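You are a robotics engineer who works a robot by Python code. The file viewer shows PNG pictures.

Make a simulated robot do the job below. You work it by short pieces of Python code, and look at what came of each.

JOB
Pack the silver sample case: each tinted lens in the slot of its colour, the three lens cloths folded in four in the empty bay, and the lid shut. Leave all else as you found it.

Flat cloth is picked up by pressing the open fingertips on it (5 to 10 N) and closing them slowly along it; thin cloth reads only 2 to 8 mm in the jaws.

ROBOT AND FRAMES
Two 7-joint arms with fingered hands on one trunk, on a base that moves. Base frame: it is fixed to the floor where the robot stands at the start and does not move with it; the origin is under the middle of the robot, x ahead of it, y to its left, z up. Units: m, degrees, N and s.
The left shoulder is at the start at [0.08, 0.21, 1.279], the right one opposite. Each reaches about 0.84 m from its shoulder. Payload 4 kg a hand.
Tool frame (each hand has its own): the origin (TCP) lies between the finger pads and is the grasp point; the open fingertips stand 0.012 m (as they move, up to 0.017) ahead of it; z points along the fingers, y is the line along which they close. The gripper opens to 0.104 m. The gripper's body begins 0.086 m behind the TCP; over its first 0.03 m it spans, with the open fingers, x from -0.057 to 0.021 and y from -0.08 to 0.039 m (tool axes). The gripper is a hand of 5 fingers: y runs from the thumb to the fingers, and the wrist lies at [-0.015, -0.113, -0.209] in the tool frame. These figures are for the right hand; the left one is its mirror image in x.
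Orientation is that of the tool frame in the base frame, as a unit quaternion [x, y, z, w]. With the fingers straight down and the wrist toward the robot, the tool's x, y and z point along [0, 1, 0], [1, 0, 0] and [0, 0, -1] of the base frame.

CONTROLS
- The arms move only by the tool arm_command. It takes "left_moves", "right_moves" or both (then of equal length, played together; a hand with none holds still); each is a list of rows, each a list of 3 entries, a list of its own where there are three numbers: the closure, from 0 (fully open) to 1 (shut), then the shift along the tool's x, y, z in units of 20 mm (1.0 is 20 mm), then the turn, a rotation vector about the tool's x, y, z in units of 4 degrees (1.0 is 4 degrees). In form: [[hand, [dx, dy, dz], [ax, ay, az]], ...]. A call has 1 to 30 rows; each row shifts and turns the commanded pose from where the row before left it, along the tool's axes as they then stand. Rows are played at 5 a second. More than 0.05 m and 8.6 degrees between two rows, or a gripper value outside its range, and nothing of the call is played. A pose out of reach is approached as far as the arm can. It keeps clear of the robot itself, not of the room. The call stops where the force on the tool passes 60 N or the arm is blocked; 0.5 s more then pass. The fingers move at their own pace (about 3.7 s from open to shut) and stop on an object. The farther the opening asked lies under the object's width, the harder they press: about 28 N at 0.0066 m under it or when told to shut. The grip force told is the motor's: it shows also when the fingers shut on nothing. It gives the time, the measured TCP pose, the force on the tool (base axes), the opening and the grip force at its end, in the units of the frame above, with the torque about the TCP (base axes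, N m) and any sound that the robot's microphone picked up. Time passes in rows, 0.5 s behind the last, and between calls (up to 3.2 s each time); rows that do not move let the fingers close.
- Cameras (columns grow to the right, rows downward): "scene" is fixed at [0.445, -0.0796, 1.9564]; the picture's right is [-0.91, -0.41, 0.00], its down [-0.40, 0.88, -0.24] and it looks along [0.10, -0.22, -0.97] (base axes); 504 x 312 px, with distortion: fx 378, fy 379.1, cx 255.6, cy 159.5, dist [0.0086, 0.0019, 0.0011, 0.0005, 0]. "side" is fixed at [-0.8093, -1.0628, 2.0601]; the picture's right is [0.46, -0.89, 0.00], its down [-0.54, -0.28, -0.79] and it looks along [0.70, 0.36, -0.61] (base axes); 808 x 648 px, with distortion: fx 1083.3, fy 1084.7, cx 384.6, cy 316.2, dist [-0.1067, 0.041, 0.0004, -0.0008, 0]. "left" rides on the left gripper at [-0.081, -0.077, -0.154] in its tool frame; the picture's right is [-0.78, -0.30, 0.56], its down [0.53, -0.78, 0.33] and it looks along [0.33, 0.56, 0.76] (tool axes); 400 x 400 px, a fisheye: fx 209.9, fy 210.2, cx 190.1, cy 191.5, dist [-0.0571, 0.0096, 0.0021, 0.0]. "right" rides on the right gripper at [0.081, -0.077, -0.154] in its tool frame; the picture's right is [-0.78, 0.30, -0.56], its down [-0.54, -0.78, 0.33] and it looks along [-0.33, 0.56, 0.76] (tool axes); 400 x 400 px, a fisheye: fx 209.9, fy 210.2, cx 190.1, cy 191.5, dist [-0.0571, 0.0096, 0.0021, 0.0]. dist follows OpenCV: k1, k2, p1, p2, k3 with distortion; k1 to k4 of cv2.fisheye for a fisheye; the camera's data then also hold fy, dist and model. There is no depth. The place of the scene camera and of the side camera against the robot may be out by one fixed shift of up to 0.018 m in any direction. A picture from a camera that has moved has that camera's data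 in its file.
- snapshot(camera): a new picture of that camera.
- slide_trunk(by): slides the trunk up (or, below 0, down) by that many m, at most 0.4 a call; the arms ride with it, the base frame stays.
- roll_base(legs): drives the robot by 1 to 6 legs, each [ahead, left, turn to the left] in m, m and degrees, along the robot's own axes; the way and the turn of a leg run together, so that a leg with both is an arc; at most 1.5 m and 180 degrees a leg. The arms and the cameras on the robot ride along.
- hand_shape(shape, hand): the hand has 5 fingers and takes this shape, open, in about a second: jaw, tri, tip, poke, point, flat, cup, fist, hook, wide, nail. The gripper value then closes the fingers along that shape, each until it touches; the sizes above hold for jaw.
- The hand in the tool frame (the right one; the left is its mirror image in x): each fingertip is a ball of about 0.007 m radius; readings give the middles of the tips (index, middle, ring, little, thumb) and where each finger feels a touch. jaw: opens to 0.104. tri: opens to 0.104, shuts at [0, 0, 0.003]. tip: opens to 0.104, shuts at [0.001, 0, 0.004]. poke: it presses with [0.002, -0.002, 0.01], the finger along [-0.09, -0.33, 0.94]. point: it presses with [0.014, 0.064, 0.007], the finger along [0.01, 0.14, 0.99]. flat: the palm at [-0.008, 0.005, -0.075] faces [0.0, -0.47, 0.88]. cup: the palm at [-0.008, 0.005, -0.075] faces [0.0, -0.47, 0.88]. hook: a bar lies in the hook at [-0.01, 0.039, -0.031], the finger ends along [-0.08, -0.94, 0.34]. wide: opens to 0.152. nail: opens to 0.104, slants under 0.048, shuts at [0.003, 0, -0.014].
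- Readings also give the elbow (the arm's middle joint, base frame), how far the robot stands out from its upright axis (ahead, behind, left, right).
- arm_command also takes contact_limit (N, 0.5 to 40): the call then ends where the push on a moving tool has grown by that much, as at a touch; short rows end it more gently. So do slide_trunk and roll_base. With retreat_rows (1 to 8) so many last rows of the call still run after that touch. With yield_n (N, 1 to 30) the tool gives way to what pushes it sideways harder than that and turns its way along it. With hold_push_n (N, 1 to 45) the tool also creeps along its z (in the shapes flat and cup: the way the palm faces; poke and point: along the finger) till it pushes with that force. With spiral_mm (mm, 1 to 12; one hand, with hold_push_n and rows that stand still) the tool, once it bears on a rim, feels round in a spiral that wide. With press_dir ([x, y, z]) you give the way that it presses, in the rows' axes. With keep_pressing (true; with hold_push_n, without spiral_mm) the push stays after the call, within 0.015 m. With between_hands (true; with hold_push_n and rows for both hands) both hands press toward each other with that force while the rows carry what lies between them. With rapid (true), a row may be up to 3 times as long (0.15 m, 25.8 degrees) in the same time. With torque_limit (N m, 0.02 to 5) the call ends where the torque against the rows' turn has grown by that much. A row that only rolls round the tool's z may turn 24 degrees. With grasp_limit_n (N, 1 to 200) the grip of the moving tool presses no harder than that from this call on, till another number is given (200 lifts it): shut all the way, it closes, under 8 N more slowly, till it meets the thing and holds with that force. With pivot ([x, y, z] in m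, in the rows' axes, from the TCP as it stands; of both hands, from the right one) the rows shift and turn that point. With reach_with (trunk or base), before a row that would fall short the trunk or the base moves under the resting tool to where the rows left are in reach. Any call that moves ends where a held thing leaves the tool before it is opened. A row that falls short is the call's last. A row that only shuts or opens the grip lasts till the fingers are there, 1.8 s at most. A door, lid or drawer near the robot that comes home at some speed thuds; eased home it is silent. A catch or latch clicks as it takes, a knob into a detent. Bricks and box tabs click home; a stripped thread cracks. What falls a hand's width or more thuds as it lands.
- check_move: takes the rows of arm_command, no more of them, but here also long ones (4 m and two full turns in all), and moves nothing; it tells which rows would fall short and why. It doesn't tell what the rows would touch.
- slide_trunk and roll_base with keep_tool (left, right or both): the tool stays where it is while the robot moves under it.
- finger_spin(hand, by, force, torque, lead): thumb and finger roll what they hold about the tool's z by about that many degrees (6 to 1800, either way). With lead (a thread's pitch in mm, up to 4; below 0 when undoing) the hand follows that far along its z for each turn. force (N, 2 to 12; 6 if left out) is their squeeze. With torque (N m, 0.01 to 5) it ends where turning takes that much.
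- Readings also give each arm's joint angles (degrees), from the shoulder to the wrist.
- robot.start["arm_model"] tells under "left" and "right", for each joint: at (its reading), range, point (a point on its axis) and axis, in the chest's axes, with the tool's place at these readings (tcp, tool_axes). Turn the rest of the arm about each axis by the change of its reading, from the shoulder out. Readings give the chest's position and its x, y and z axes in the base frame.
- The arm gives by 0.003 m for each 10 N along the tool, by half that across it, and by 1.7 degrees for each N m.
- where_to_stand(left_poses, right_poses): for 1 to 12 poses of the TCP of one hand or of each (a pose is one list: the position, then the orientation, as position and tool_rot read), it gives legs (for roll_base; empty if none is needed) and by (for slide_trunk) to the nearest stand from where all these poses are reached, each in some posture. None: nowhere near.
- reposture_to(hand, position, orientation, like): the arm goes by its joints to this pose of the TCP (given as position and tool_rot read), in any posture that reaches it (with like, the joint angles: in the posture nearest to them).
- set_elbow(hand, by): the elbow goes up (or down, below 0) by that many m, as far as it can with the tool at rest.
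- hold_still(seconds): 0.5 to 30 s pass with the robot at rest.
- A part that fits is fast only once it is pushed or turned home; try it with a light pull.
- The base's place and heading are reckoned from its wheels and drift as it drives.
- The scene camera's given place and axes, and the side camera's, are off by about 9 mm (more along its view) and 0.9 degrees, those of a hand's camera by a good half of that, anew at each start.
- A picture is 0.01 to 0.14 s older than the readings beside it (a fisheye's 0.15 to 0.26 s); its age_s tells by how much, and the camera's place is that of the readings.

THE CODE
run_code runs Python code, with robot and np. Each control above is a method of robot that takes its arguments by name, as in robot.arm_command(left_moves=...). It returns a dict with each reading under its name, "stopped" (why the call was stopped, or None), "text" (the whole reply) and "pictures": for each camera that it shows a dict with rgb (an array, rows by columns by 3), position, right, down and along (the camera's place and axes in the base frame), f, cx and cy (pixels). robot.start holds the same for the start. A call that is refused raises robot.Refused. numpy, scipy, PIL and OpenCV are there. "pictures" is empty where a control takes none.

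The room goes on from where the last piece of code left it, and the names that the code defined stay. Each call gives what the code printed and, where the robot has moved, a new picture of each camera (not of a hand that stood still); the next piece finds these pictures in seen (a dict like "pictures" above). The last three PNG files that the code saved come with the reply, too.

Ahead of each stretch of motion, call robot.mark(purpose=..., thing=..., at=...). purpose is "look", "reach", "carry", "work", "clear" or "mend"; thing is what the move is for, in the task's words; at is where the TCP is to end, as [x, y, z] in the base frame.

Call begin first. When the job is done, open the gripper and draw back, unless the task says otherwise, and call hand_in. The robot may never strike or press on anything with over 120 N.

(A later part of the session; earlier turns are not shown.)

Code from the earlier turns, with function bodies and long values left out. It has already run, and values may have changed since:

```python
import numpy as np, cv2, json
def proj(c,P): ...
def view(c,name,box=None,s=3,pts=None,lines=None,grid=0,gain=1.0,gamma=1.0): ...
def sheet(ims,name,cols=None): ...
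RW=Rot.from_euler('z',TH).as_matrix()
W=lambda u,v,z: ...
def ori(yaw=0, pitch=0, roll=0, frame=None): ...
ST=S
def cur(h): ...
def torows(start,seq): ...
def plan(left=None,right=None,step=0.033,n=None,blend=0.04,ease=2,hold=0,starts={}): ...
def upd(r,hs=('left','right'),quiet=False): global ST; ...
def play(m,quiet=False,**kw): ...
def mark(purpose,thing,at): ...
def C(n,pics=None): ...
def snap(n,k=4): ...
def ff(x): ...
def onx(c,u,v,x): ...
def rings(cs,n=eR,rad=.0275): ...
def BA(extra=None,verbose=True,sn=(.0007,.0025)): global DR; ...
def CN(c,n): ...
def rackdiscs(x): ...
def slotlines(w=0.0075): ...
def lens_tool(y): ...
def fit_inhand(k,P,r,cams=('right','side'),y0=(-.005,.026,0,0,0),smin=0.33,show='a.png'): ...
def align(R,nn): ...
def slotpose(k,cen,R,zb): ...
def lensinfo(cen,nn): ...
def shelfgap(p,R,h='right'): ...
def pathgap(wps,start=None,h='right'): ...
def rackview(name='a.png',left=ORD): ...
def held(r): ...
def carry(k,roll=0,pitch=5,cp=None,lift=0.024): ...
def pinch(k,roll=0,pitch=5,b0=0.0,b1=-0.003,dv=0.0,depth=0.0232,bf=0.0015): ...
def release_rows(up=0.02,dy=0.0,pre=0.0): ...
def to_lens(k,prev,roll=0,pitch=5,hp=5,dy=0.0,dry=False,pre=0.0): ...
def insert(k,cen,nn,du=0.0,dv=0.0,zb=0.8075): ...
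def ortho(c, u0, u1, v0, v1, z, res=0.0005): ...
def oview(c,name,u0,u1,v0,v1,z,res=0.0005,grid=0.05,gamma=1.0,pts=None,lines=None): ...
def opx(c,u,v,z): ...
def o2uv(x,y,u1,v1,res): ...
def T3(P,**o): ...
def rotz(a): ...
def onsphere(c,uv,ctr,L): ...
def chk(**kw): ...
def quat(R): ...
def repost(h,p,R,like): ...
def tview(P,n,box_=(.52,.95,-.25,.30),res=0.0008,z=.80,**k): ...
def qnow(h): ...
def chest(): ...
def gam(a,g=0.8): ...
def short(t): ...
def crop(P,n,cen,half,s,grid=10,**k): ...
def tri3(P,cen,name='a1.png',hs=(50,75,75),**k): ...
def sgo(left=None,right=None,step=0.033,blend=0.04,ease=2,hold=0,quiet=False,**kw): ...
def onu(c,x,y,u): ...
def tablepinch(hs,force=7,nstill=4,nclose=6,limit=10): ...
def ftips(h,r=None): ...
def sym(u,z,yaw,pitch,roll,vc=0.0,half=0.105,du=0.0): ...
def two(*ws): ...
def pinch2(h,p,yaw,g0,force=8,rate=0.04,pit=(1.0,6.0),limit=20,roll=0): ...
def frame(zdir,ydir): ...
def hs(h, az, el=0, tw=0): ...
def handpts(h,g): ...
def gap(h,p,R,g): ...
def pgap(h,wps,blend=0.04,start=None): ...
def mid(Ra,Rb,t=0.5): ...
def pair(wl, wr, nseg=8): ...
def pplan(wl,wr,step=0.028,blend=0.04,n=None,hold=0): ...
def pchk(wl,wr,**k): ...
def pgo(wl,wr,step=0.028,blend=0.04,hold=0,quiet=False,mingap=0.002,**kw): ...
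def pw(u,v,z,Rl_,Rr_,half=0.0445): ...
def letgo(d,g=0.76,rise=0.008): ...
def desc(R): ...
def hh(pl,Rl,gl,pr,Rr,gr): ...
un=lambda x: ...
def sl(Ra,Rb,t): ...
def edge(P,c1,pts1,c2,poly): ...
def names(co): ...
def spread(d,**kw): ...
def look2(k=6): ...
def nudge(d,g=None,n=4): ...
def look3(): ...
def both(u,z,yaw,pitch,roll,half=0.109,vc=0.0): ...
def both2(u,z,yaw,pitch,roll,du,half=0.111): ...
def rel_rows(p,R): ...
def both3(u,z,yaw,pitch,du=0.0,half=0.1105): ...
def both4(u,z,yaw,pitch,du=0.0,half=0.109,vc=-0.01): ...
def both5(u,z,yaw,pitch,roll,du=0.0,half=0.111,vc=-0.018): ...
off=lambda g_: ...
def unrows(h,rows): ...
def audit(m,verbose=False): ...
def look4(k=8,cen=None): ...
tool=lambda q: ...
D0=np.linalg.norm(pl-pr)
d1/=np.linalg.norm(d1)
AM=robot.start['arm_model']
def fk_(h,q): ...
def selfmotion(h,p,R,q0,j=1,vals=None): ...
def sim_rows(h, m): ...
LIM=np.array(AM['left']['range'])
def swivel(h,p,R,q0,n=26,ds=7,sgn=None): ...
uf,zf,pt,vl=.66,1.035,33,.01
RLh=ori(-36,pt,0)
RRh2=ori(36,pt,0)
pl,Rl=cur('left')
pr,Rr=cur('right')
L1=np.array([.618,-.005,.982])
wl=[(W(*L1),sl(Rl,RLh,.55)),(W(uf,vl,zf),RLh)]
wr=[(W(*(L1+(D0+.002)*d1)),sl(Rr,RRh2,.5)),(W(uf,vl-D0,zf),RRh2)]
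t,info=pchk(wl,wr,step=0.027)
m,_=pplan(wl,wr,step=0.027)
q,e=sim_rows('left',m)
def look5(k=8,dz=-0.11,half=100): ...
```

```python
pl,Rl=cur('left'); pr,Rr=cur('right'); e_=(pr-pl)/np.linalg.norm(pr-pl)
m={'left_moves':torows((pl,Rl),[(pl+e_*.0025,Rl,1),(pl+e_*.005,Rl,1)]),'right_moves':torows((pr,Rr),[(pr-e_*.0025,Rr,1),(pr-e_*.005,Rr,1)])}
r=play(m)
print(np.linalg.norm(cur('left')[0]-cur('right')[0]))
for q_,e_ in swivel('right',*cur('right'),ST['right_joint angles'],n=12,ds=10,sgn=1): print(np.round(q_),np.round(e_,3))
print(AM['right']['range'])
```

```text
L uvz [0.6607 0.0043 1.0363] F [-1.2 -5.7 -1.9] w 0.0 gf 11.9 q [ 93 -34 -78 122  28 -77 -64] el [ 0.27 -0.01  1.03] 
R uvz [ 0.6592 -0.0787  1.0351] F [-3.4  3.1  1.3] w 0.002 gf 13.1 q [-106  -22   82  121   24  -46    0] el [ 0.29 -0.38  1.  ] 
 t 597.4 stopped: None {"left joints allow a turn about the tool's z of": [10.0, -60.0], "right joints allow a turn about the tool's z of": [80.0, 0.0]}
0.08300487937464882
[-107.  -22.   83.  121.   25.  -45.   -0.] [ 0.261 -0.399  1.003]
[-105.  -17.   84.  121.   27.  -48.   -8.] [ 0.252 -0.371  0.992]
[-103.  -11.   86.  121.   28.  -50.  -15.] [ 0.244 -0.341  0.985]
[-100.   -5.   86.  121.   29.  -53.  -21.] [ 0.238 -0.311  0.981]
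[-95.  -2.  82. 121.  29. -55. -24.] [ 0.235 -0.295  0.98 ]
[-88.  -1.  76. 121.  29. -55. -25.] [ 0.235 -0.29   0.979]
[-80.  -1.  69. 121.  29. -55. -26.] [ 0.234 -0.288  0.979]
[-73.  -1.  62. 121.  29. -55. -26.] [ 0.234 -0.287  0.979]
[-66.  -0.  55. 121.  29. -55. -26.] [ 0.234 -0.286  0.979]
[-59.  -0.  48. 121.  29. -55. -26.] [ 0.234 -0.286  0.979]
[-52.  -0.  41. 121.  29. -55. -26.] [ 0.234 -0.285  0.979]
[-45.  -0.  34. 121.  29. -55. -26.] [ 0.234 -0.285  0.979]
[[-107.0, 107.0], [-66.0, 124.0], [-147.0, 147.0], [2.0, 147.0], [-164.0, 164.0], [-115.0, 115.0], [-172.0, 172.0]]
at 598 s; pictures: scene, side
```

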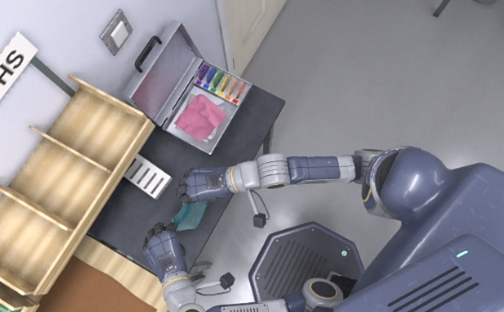

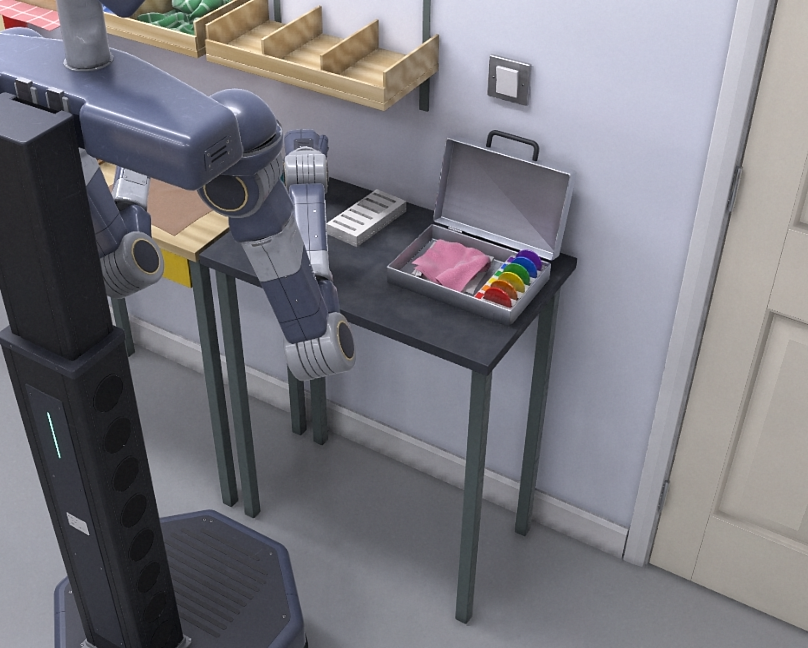

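```python
r=robot.set_elbow(hand='left',by=-0.07); upd(r,('left',))
r=robot.set_elbow(hand='right',by=-0.04); upd(r,('left','right'))
```

```text
L uvz [0.6605 0.0046 1.0357] F [ 0.2 -5.3 -0.7] w 0.0 gf 12.0 q [ 82 -12 -81 122  34 -65 -43] el [0.25 0.1  0.99] 
 t 599.6 stopped: None {'left hand out of reach, approached as far as the arm can': 'row 1'}
L uvz [0.6606 0.0049 1.0354] F [-0.9 -4.6  0.1] w 0.0 gf 12.0 q [ 82 -12 -81 121  34 -65 -43] el [0.25 0.1  0.99] 
R uvz [ 0.6602 -0.0774  1.0346] F [-1.6  3.2  1.4] w 0.002 gf 13.0 q [-101  -10   83  121   27  -50  -14] el [ 0.27 -0.32  0.98] 
 t 600.5 stopped: None {'right hand out of reach, approached as far as the arm can': 'row 1'}
at 601 s; pictures: scene, side
```

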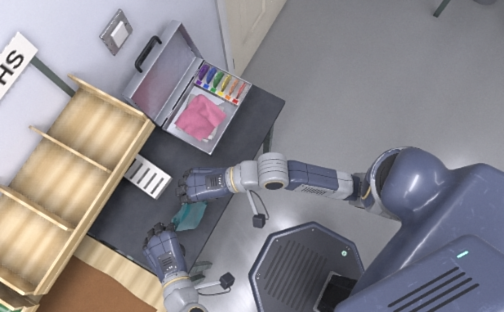

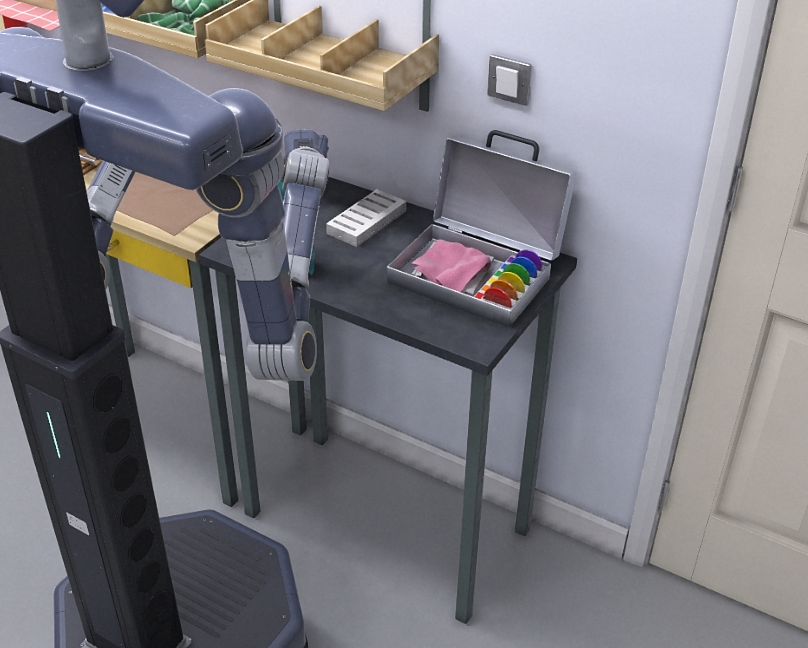

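```python
HALF=0.0405
def b6(u,z,pitch,yaw=36,vc=-0.036,du=0.0,dz=0.0): return (W(u+du,vc+HALF,z+dz),ori(-yaw,pitch,0)),(W(u-du,vc-HALF,z-dz),ori(yaw,pitch,0))
def pth(L,**k):
    x=[b6(*a,**k) for a in L]; return [a[0] for a in x],[a[1] for a in x]
P1=[(.70,1.095,28),(.745,1.085,25),(.80,1.03,25),(.85,.99,27),(.872,.955,31),(.862,.925,41),(.82,.897,50),(.782,.876,55),(.758,.863,57)]
for fw in (0,0.04,0.08):
    L=[(a[0]-fw,)+a[1:] for a in P1]
    for n_ in (2,5,9):
        wl,wr=pth(L[:n_]); t,info=pchk(wl,wr,step=0.028); print(fw,n_,t[:230],info[0])
```

```text
0 2 every row is in reach 7
0 5 every row is in reach 13
0 9 every row is in reach 19
0.04 2 every row is in reach 6
0.04 5 every row is in reach 13
0.04 9 every row is in reach 19
0.08 2 every row is in reach 7
0.08 5 every row is in reach 13
0.08 9 every row is in reach 19
at 601 s; pictures: scene, side
```

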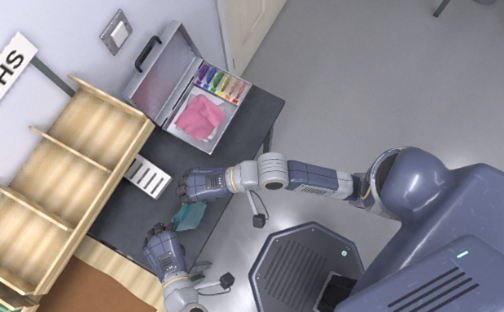

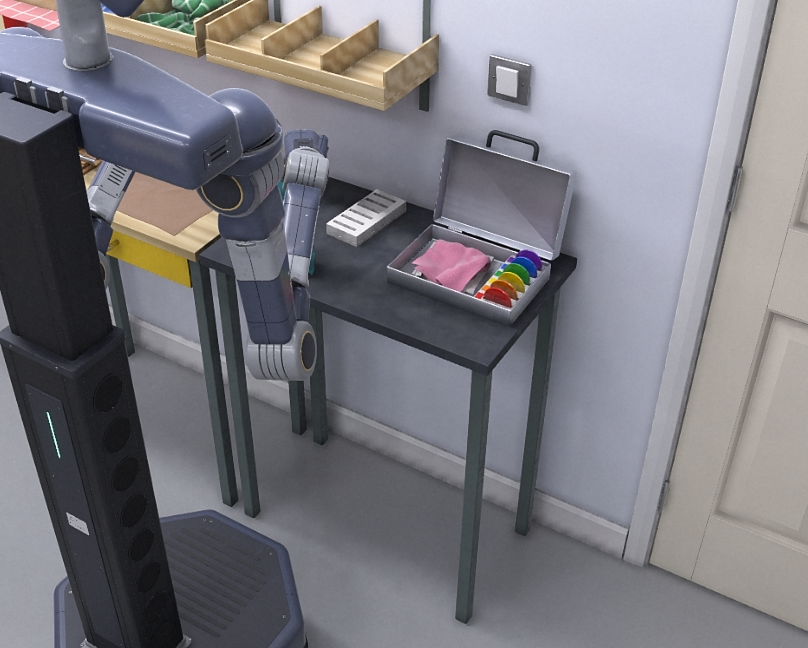

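```python
HALF=0.039
wl,wr=pth([(.695,1.10,27)])
mark('carry','teal lens cloth, halved',wr[-1][0])
r=pgo(wl,wr,step=0.025)
P=look5(k=10)
sheet([tview(P,'scene',box_=(.54,.86,-.2,.16),res=0.0005),crop(P,'side',W(.70,-.04,.95),70,5)],'b.png')
```

```text
L uvz [0.6939 0.0028 1.0991] F [ 0.3 -4.8 -1.2] w 0.0 gf 11.8 q [ 43  35 -60 119  36 -66   4] el [0.38 0.28 1.03] 
R uvz [ 0.6952 -0.0759  1.0995] F [-1.4  2.6  1.6] w 0.002 gf 12.8 q [-61  37  61 118   8 -86 -43] el [ 0.34 -0.1   1.03] 
 t 603.1 stopped: None {"left joints allow a turn about the tool's z of": [210.0, -80.0], "right joints allow a turn about the tool's z of": [230.0, -210.0]}
at 604 s; pictures: scene, right, left, side, a.png, b.png
```

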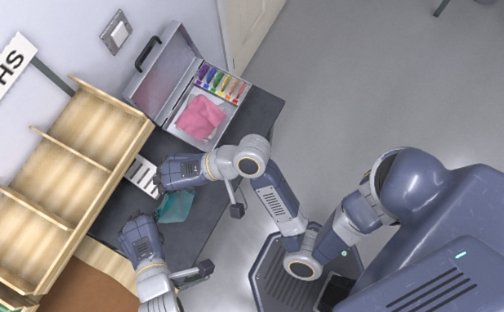

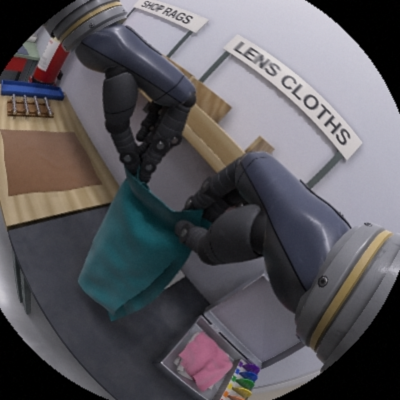

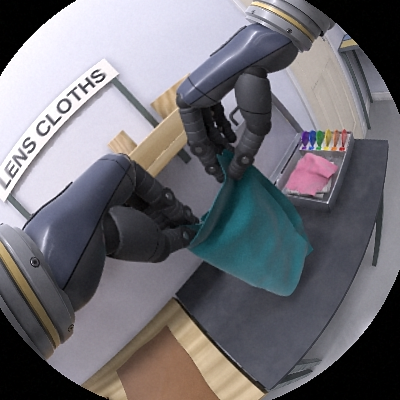

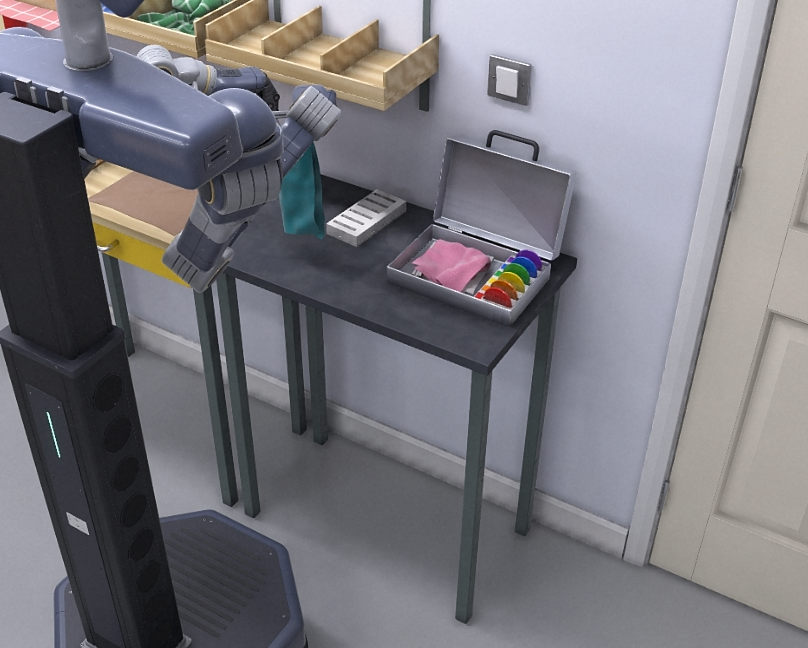

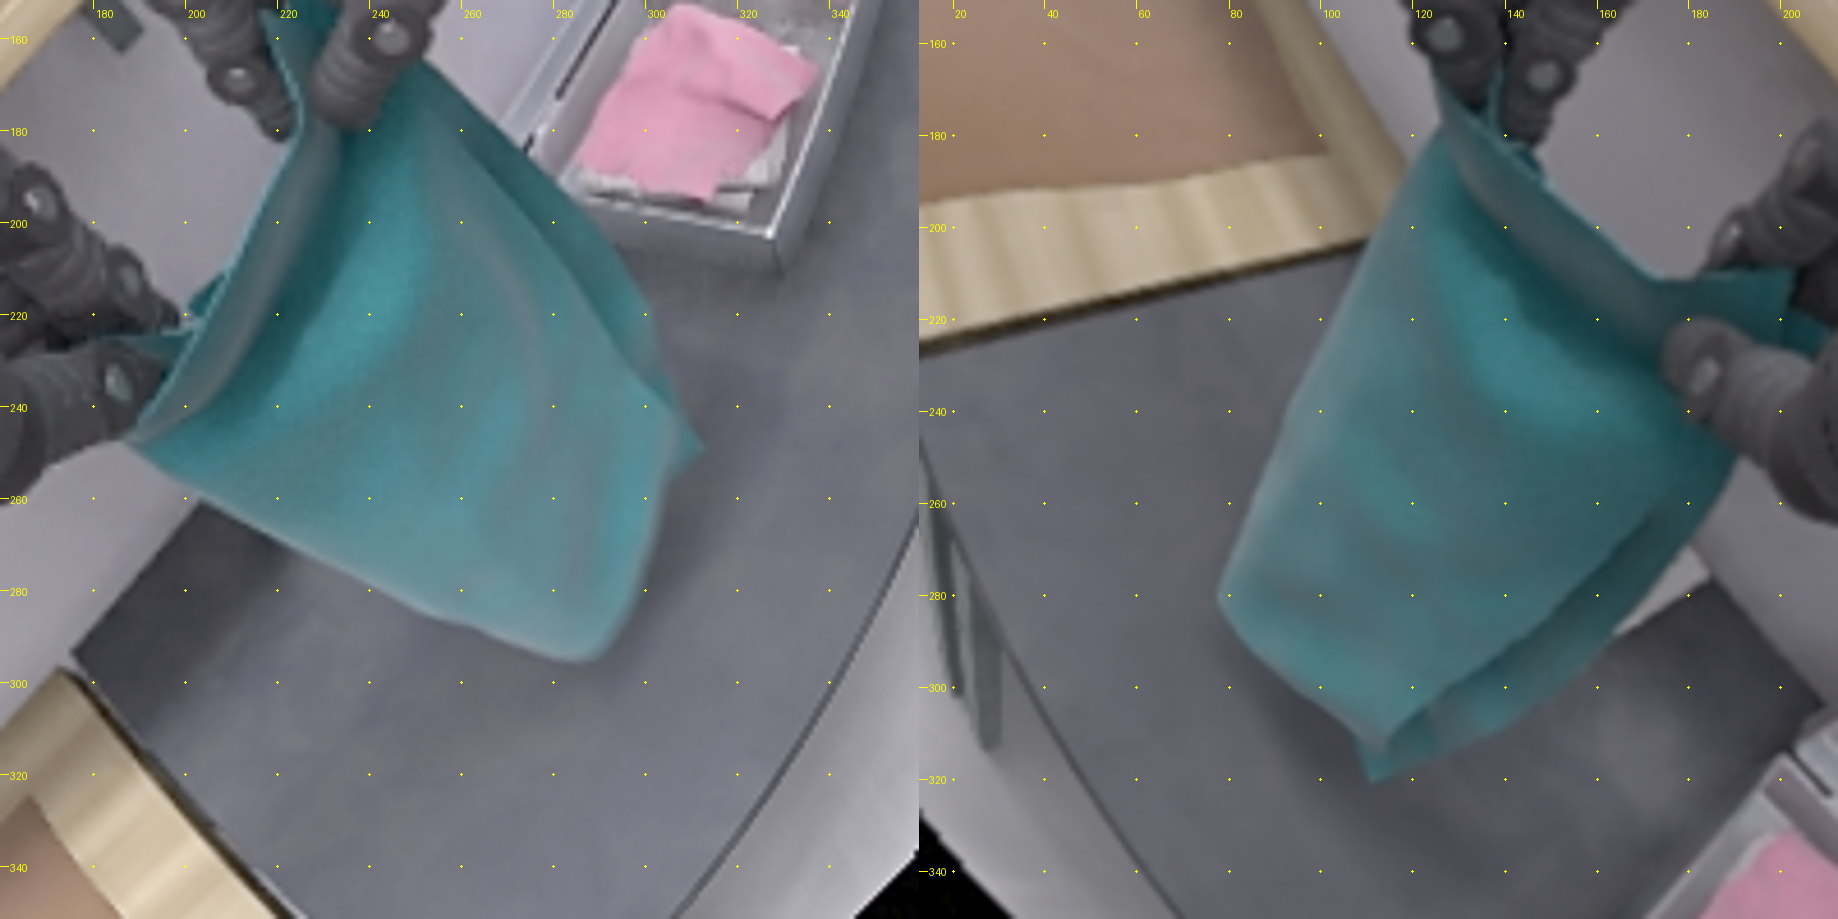

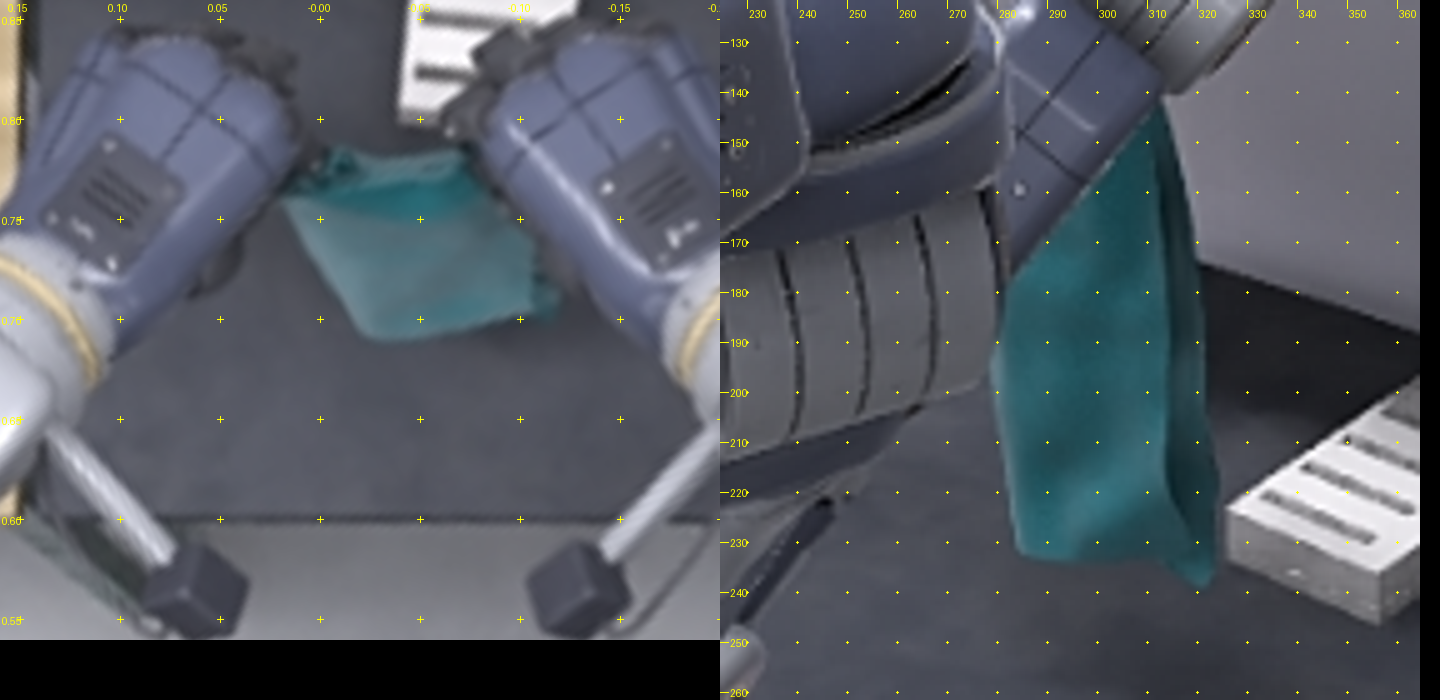

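```python
print('BR',T3(P,left=(312.5,249),right=(111,320.5),side=(321,239)))
print('BL',T3(P,left=(306,243.5),right=(113.5,314)))
print('fold',T3(P,left=(288,295),right=(78,281),side=(285,232)))
cs=[W(.718,-.237,.838),W(.718,-.504,.838),W(.893,-.237,.838),W(.893,-.504,.838),W(.602,-.52,.798)]
sheet([view(C('left',P),None,box=(265,110,385,230),s=7.5,grid=10,pts=cs),view(C('right',P),None,box=(150,290,270,400),s=7.5,grid=10,pts=cs)],'a.png')
tview(P,'scene',box_=(.66,.94,-.53,-.2),res=0.0004,z=.835).save('b.png')
P_before=P
```

```text
BR (array([ 0.683 , -0.1102,  0.8765]), array([0.0013, 0.0018, 0.0011]))
BL (array([ 0.6853, -0.1043,  0.9023]), array([0.0027, 0.0027]))
fold (array([ 0.6822, -0.0235,  0.8621]), array([0.002 , 0.0027, 0.0012]))
at 604 s; pictures: a.png, b.png
```

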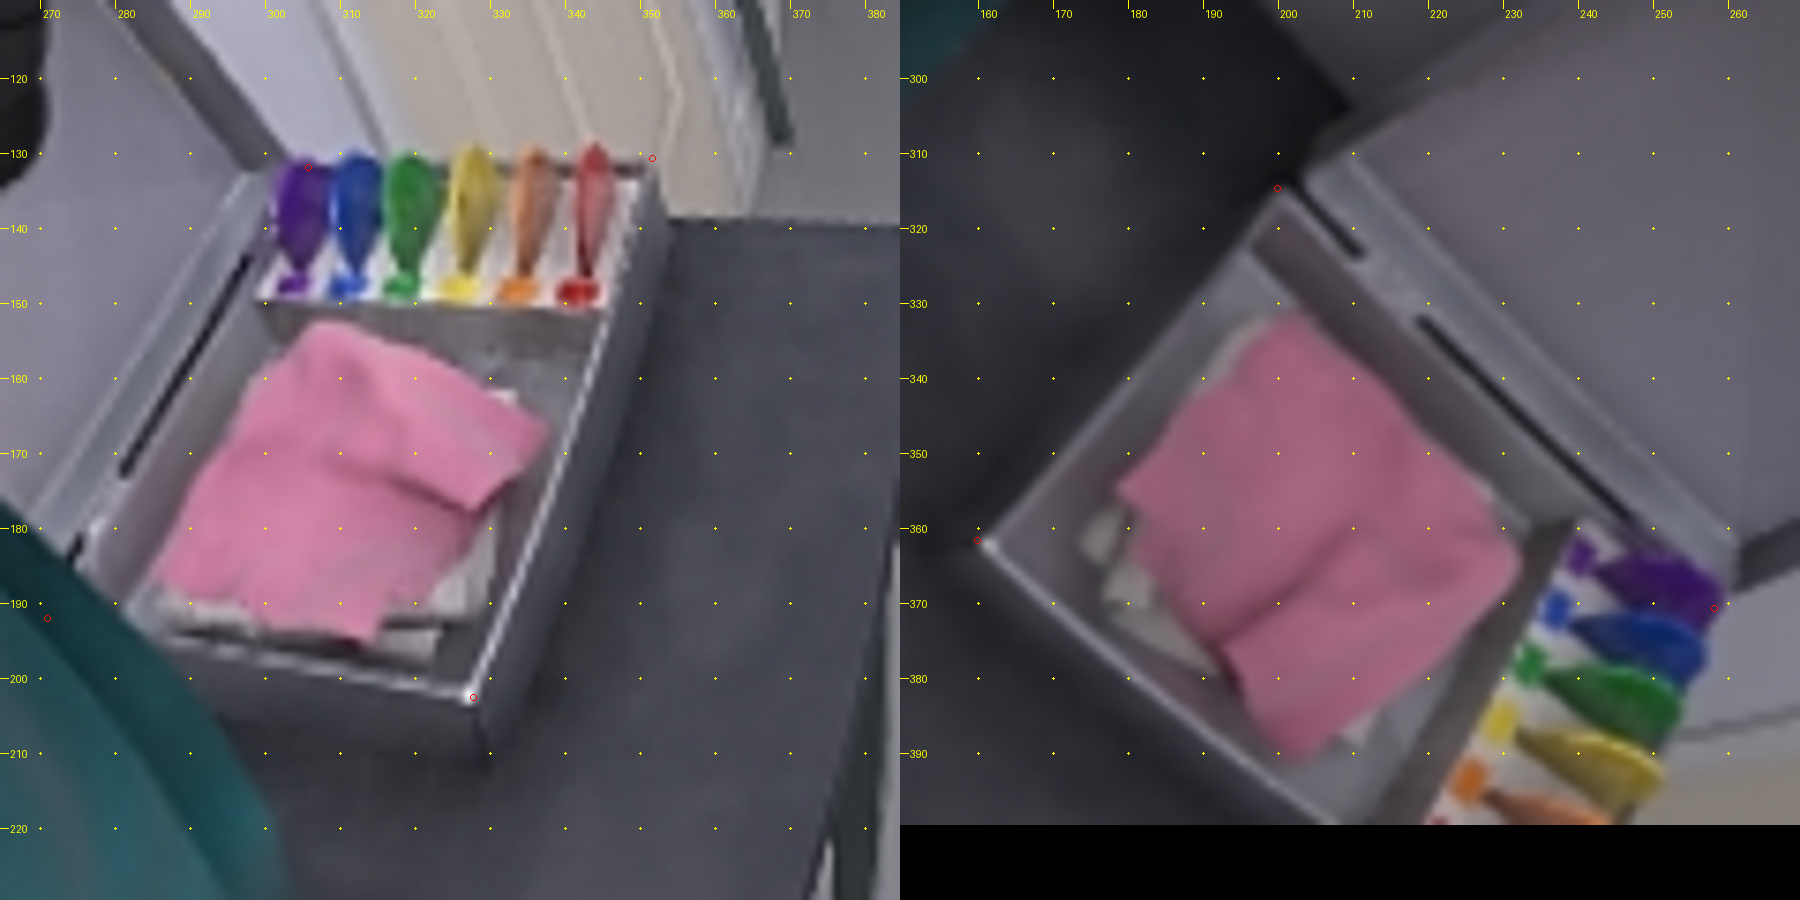

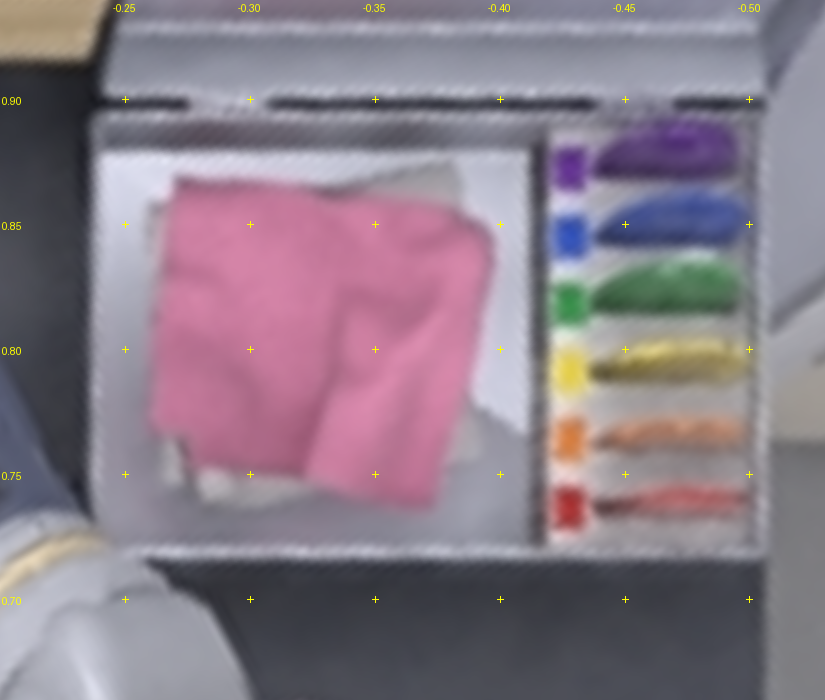

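```python
for nm,a,b in (('FR',(337.5,167.5),(203,391)),('pleat',(327.5,178),(192.5,376.5)),('FL',(314,195.5),(178.5,354.5)),('BL',(285,187),(202,331.5)),('BR',(307,152.5),(232.5,364)),('case',(327.3,202),(161.3,362))):
    print(nm,T3(P,left=a,right=b))
sheet([view(C('side',P),None,box=(380,215,520,325),s=8,grid=10,gamma=0.8)],'a.png')
```

```text
FR (array([ 0.7608, -0.4052,  0.7797]), array([0.0008, 0.0008]))
pleat (array([ 0.766 , -0.3403,  0.8014]), array([0.0011, 0.0011]))
FL (array([ 0.7794, -0.2697,  0.8107]), array([0.0005, 0.0005]))
BL (array([ 0.8823, -0.2816,  0.8112]), array([0.0002, 0.0002]))
BR (array([ 0.8487, -0.3997,  0.8375]), array([0.001, 0.001]))
case (array([ 0.7221, -0.2417,  0.8332]), array([0., 0.]))
at 604 s; pictures: a.png
```

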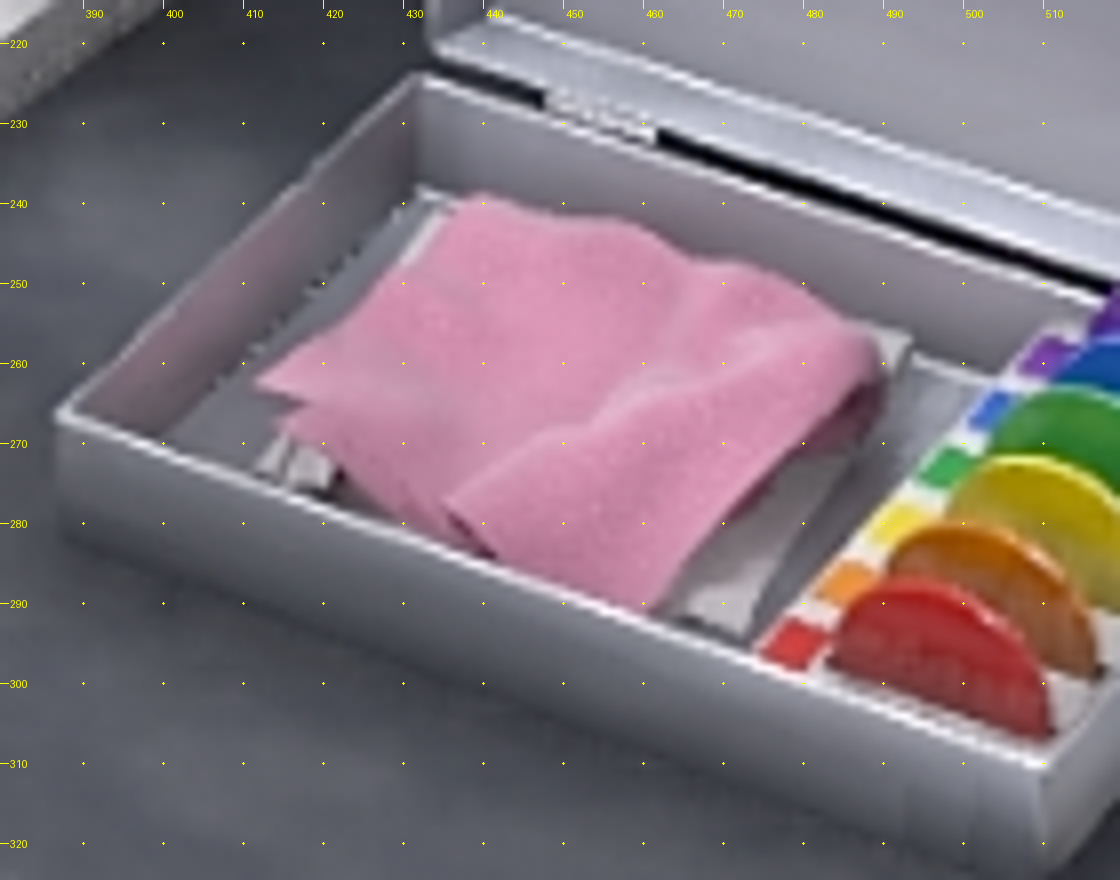

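```python
cs_=C('scene',P)
for nm,uv,sd_ in (('FL',(.768,-.26),(411.5,262.3)),('pleat',(.748,-.321),(435.5,277.5)),('BL',(.868,-.270),(439,239)),('BR',(.842,-.397),(489,259)),('caseFL',(.719,-.238),(387,266)),('caseFR',(.719,-.505),(510,310))):
    q=proj(cs_,[W(*uv,.835)])[0]; print(nm,T3(P,scene=tuple(q),side=sd_))
```

```text
FL (array([ 0.7711, -0.2621,  0.8241]), array([0., 0.]))
pleat (array([ 0.7525, -0.3254,  0.8222]), array([0.0015, 0.0015]))
BL (array([ 0.8699, -0.2705,  0.8262]), array([0.0018, 0.0018]))
BR (array([ 0.8409, -0.396 ,  0.8395]), array([0.0006, 0.0006]))
caseFL (array([ 0.7184, -0.2376,  0.838 ]), array([0.0002, 0.0002]))
caseFR (array([ 0.7181, -0.5034,  0.8391]), array([0.0001, 0.0001]))
at 604 s; pictures: none, as the robot has not moved
```

```python
mark('carry','teal lens cloth, to the bay',W(.695,-.363,1.10))
r=robot.roll_base(legs=[[0,-0.287,0]]); upd(r)
print(r['robot x, y, heading'])
P={n_:snap(n_,10) for n_ in ['left','right','scene','side']}
cs=[W(.718,-.237,.838),W(.718,-.504,.838),W(.893,-.237,.838),W(.893,-.504,.838),W(.602,-.52,.798),W(.79,-.137,.824),W(.79,-.04,.824)]
sheet([view(C('left',P),None,box=(150,110,390,350),s=3.8,grid=20,pts=cs,gamma=.8),view(C('right',P),None,box=(20,110,260,350),s=3.8,grid=20,pts=cs,gamma=.8)],'a.png')
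```

```text
L uvz [ 0.6935 -0.2844  1.0994] F [ 0.  -3.8 -0.3] w 0.0 gf 12.0 q [ 42  36 -60 119  36 -67   5] el [ 0.39 -0.    1.03] 
R uvz [ 0.6936 -0.3633  1.1   ] F [-1.6  1.9  3.2] w 0.002 gf 13.0 q [-62  37  61 118   8 -86 -42] el [ 0.34 -0.39  1.03] 
 t 606.6 stopped: None 
[0.169, -0.3539, -4.8]
at 607 s; pictures: scene, right, left, side, a.png
```

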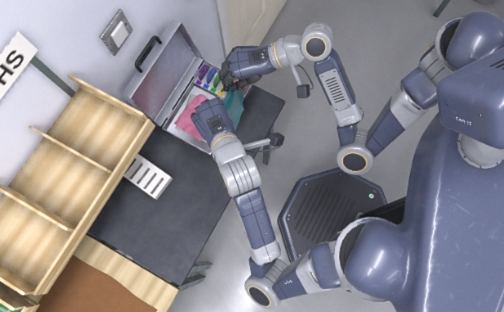

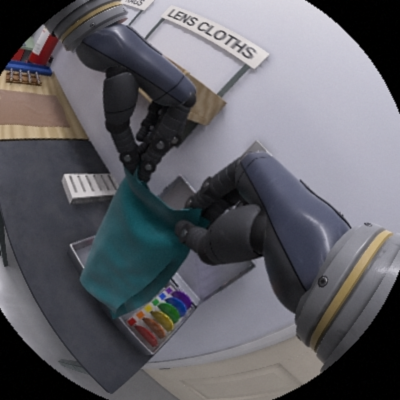

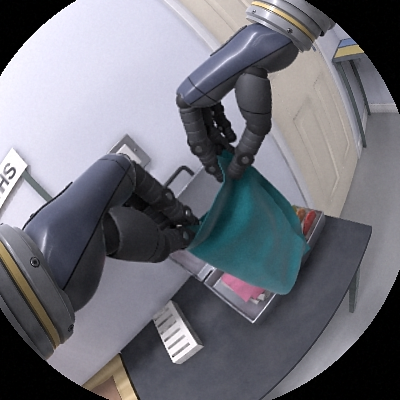

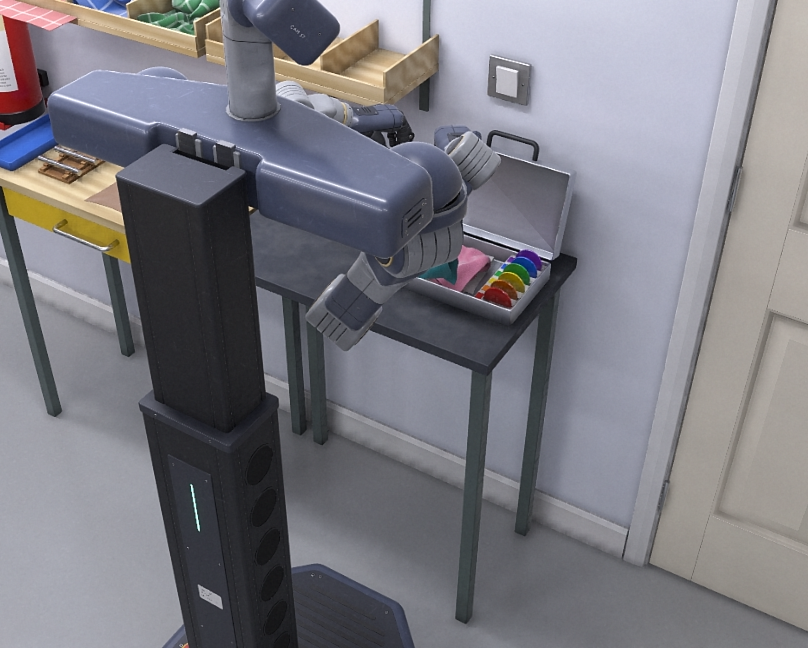

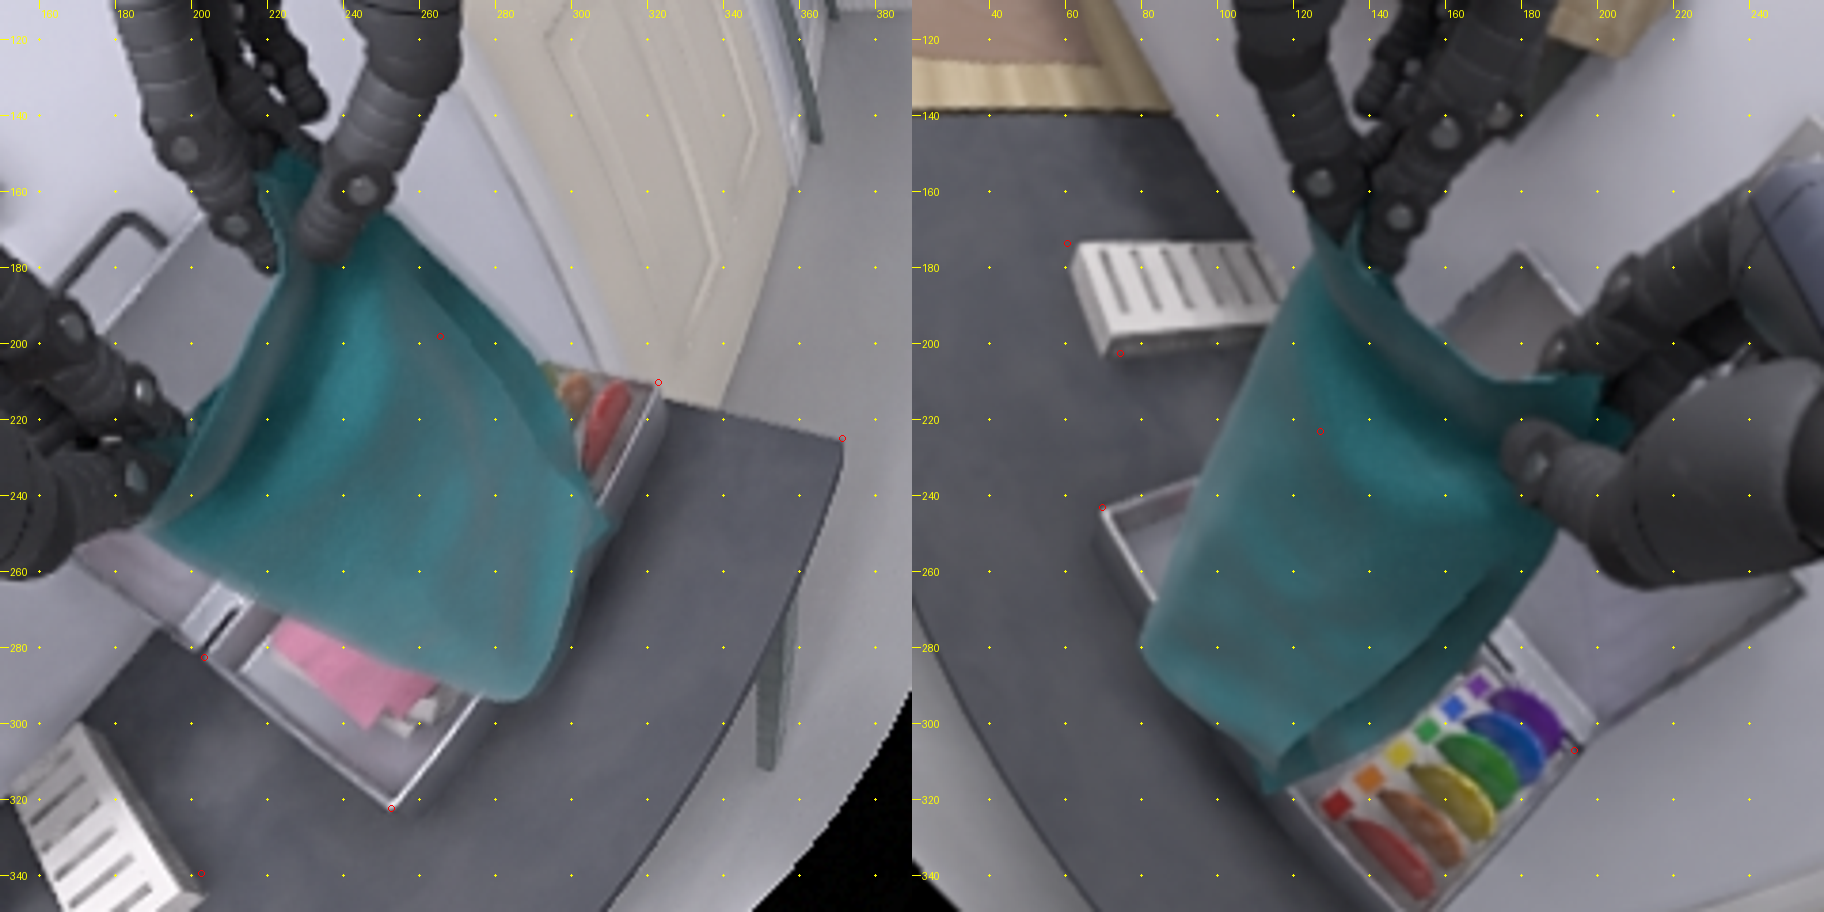

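```python
def lidgap(h,p,R,g):
    Q,rr=handpts(h,g); X=(p+Q@R.T)@RW; a=(X[:,0]-.892)*.276+(X[:,2]-.84)*.961; n=-(X[:,0]-.892)*.961+(X[:,2]-.84)*.276
    dv=np.maximum(np.maximum(X[:,1]+.237,-.504-X[:,1]),0); da=np.maximum(a-.215,0)
    d=np.sqrt(np.maximum(n,0)**2+dv**2+da**2)-rr+np.minimum(n,0)*((dv==0)&(da==0)); return round(float(d.min()),4),int(d.argmin())
def audit2(m):
    out=[audit(m)]
    for h in ('left','right'):
        if h+'_moves' in m: out.append(min(lidgap(h,*a) for a in unrows(h,m[h+'_moves'])))
    return out
VC=-0.322
PA=[(.668,1.05,27),(.74,1.035,26),(.82,1.02,27),(.875,1.005,30)]
PB=[(.874,.96,33),(.860,.922,41),(.818,.893,50),(.778,.872,55),(.752,.860,57)]
for L in (PA,PA+PB):
    wl,wr=pth(L,vc=VC,dz=0.004); t,info=pchk(wl,wr,step=0.022,blend=0.025); m,_=pplan(wl,wr,step=0.022,blend=0.025); print(t[:200],info[:3],audit2(m))
```

```text
every row is in reach (15, np.float64(0.0784), np.float64(0.0787)) [(15, (0.0442, 1, 1), (-0.0149, 'shelf', 21), (0.0781, 'wall', 13)), (0.0364, 8), (0.0342, 8)]
every row is in reach (24, np.float64(0.0784), np.float64(0.0787)) [(24, (0.0442, 1, 1), (-0.0074, 'lip', 21), (0.0034, 'case_f', 17)), (0.0265, 8), (0.0243, 8)]
at 607 s; pictures: scene, side
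```

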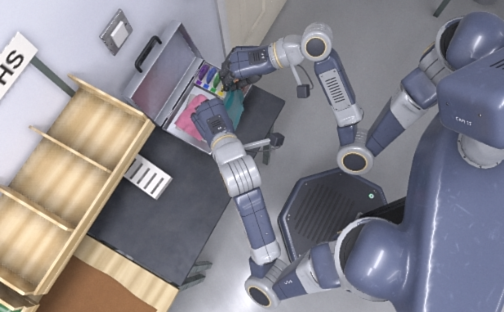

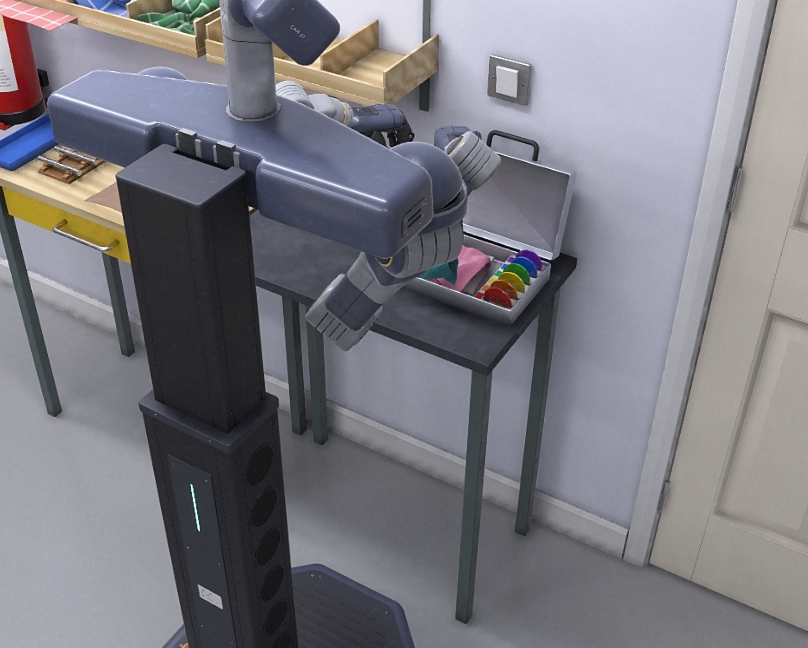

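```python
for pt,yw in ((38,34),(42,34),(46,34),(42,30),(46,36)):
    PA=[(.668,1.05,29,36),(.74,1.033,(29+pt)/2,yw),(.82,1.015,pt-2,yw),(.877,.997,pt,yw)]
    PB=[(.876,.955,pt,yw),(.860,.922,pt+2,yw),(.818,.893,50,36),(.778,.872,53,38),(.752,.861,54,38)]
    for L in (PA,PA+PB):
        wl,wr=pth(L,vc=VC,dz=0.004); t,info=pchk(wl,wr,step=0.022,blend=0.025); m,_=pplan(wl,wr,step=0.022,blend=0.025); print(pt,yw,t[:200],audit2(m))
```

```text
38 34 every row is in reach [(15, (0.0452, 1, 1), (0.0072, 'shelf', 20), (0.0815, 'wall', 13)), (0.0336, 8), (0.0314, 8)]
38 34 every row is in reach [(24, (0.0452, 1, 1), (0.0073, 'lip', 20), (0.0054, 'case_f', 17)), (0.025, 8), (0.0228, 8)]
42 34 every row is in reach [(15, (0.0452, 1, 1), (0.0068, 'lip', 20), (0.0837, 'wall', 13)), (0.034, 8), (0.0317, 8)]
42 34 every row is in reach [(24, (0.0452, 1, 1), (0.0064, 'shelf', 20), (0.0054, 'case_f', 17)), (0.0254, 8), (0.0232, 8)]
46 34 every row is in reach [(15, (0.0452, 1, 1), (0.0081, 'shelf', 20), (0.0858, 'wall', 13)), (0.0343, 8), (0.0321, 8)]
46 34 every row is in reach [(24, (0.0452, 1, 1), (0.0074, 'shelf', 20), (0.0054, 'case_f', 17)), (0.0258, 8), (0.0236, 8)]
42 30 every row is in reach [(15, (0.0417, 23, 23), (0.0114, 'shelf', 20), (0.0864, 'wall', 13)), (0.0354, 8), (0.0332, 8)]
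42 30 every row is in reach [(24, (0.0418, 23, 23), (0.0106, 'shelf', 20), (0.0054, 'case_f', 17)), (0.0268, 8), (0.0246, 8)]
46 36 every row is in reach [(15, (0.0452, 1, 1), (0.0058, 'lip', 20), (0.0844, 'wall', 13)), (0.0336, 8), (0.0314, 8)]
46 36 every row is in reach [(24, (0.0452, 1, 1), (0.0053, 'shelf', 20), (0.0054, 'case_f', 17)), (0.0251, 8), (0.0229, 8)]
at 607 s; pictures: scene, side
```

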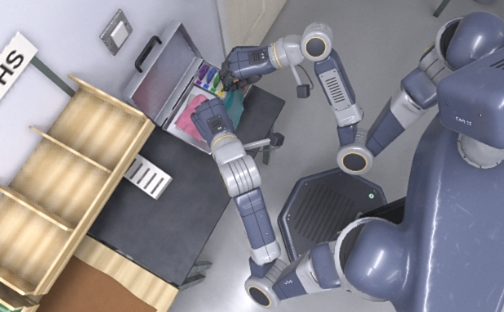

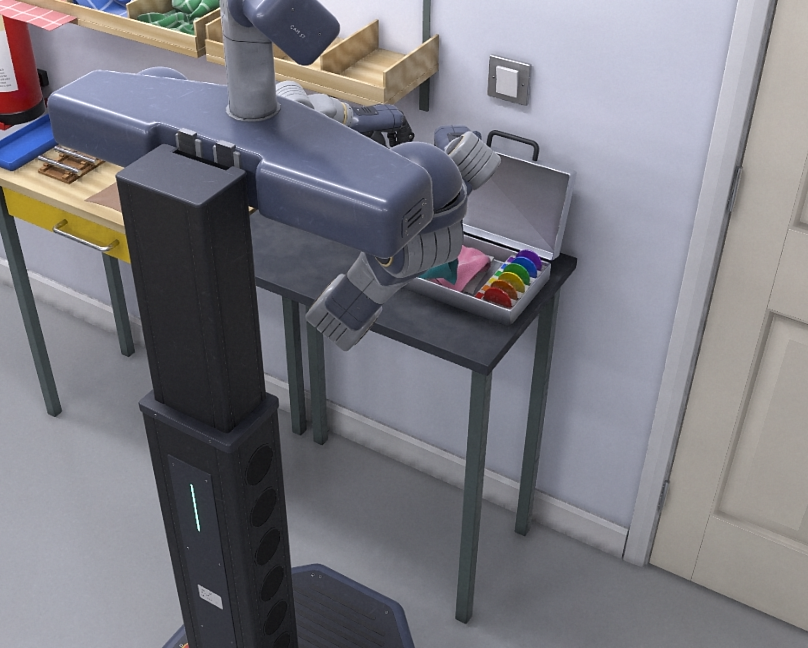

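```python
def b7(u,z,pitch,yl,yr,vc=VC,du=0.0,dz=0.004): return (W(u+du,vc+HALF,z+dz),ori(-yl,pitch,0)),(W(u-du,vc-HALF,z-dz),ori(yr,pitch,0))
def pth7(L,**k):
    x=[b7(*a,**k) for a in L]; return [a[0] for a in x],[a[1] for a in x]
for pt,yl,yr in ((40,24,42),(44,24,42),(44,20,44),(48,26,40)):
    PA=[(.668,1.048,29,33,38),(.74,1.02,(29+pt)/2,yl+3,yr),(.82,0.995,pt-2,yl,yr),(.893,.987,pt,yl,yr)]
    PB=[(.885,.95,pt,yl,yr),(.862,.922,pt+2,yl+2,yr),(.818,.893,50,30,40),(.778,.872,53,33,38),(.752,.861,54,36,38)]
    for L in (PA,PA+PB):
        wl,wr=pth7(L); t,info=pchk(wl,wr,step=0.022,blend=0.025); m,_=pplan(wl,wr,step=0.022,blend=0.025); print(pt,yl,yr,t[:200],audit2(m))
```

```text
40 24 42 every row is in reach [(16, (0.0452, 1, 1), (0.0233, 'lip', 20), (0.0616, 'wall', 13)), (0.0193, 8), (0.0109, 8)]
40 24 42 every row is in reach [(25, (0.0452, 1, 1), (0.0122, 'case_f', 17), (0.0054, 'case_f', 17)), (0.0178, 8), (0.0095, 8)]
44 24 42 every row is in reach [(16, (0.0452, 1, 1), (0.0251, 'lip', 20), (0.0635, 'wall', 13)), (0.0197, 8), (0.0112, 8)]
44 24 42 every row is in reach [(25, (0.0452, 1, 1), (0.0122, 'case_f', 17), (0.0054, 'case_f', 17)), (0.0182, 8), (0.0098, 8)]
44 20 44 every row is in reach [(16, (0.0452, 1, 1), (0.0294, 'lip', 20), (0.0623, 'wall', 13)), (0.0213, 8), (0.0107, 8)]
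44 20 44 every row is in reach [(25, (0.0452, 1, 1), (0.0122, 'case_f', 17), (0.0054, 'case_f', 17)), (0.0198, 8), (0.0092, 8)]
48 26 40 every row is in reach [(16, (0.0452, 1, 1), (0.0261, 'shelf', 20), (0.0667, 'wall', 13)), (0.0193, 8), (0.0122, 8)]
48 26 40 every row is in reach [(25, (0.0452, 1, 1), (0.0122, 'case_f', 17), (0.0054, 'case_f', 17)), (0.0178, 8), (0.0108, 8)]
at 607 s; pictures: scene, side
```

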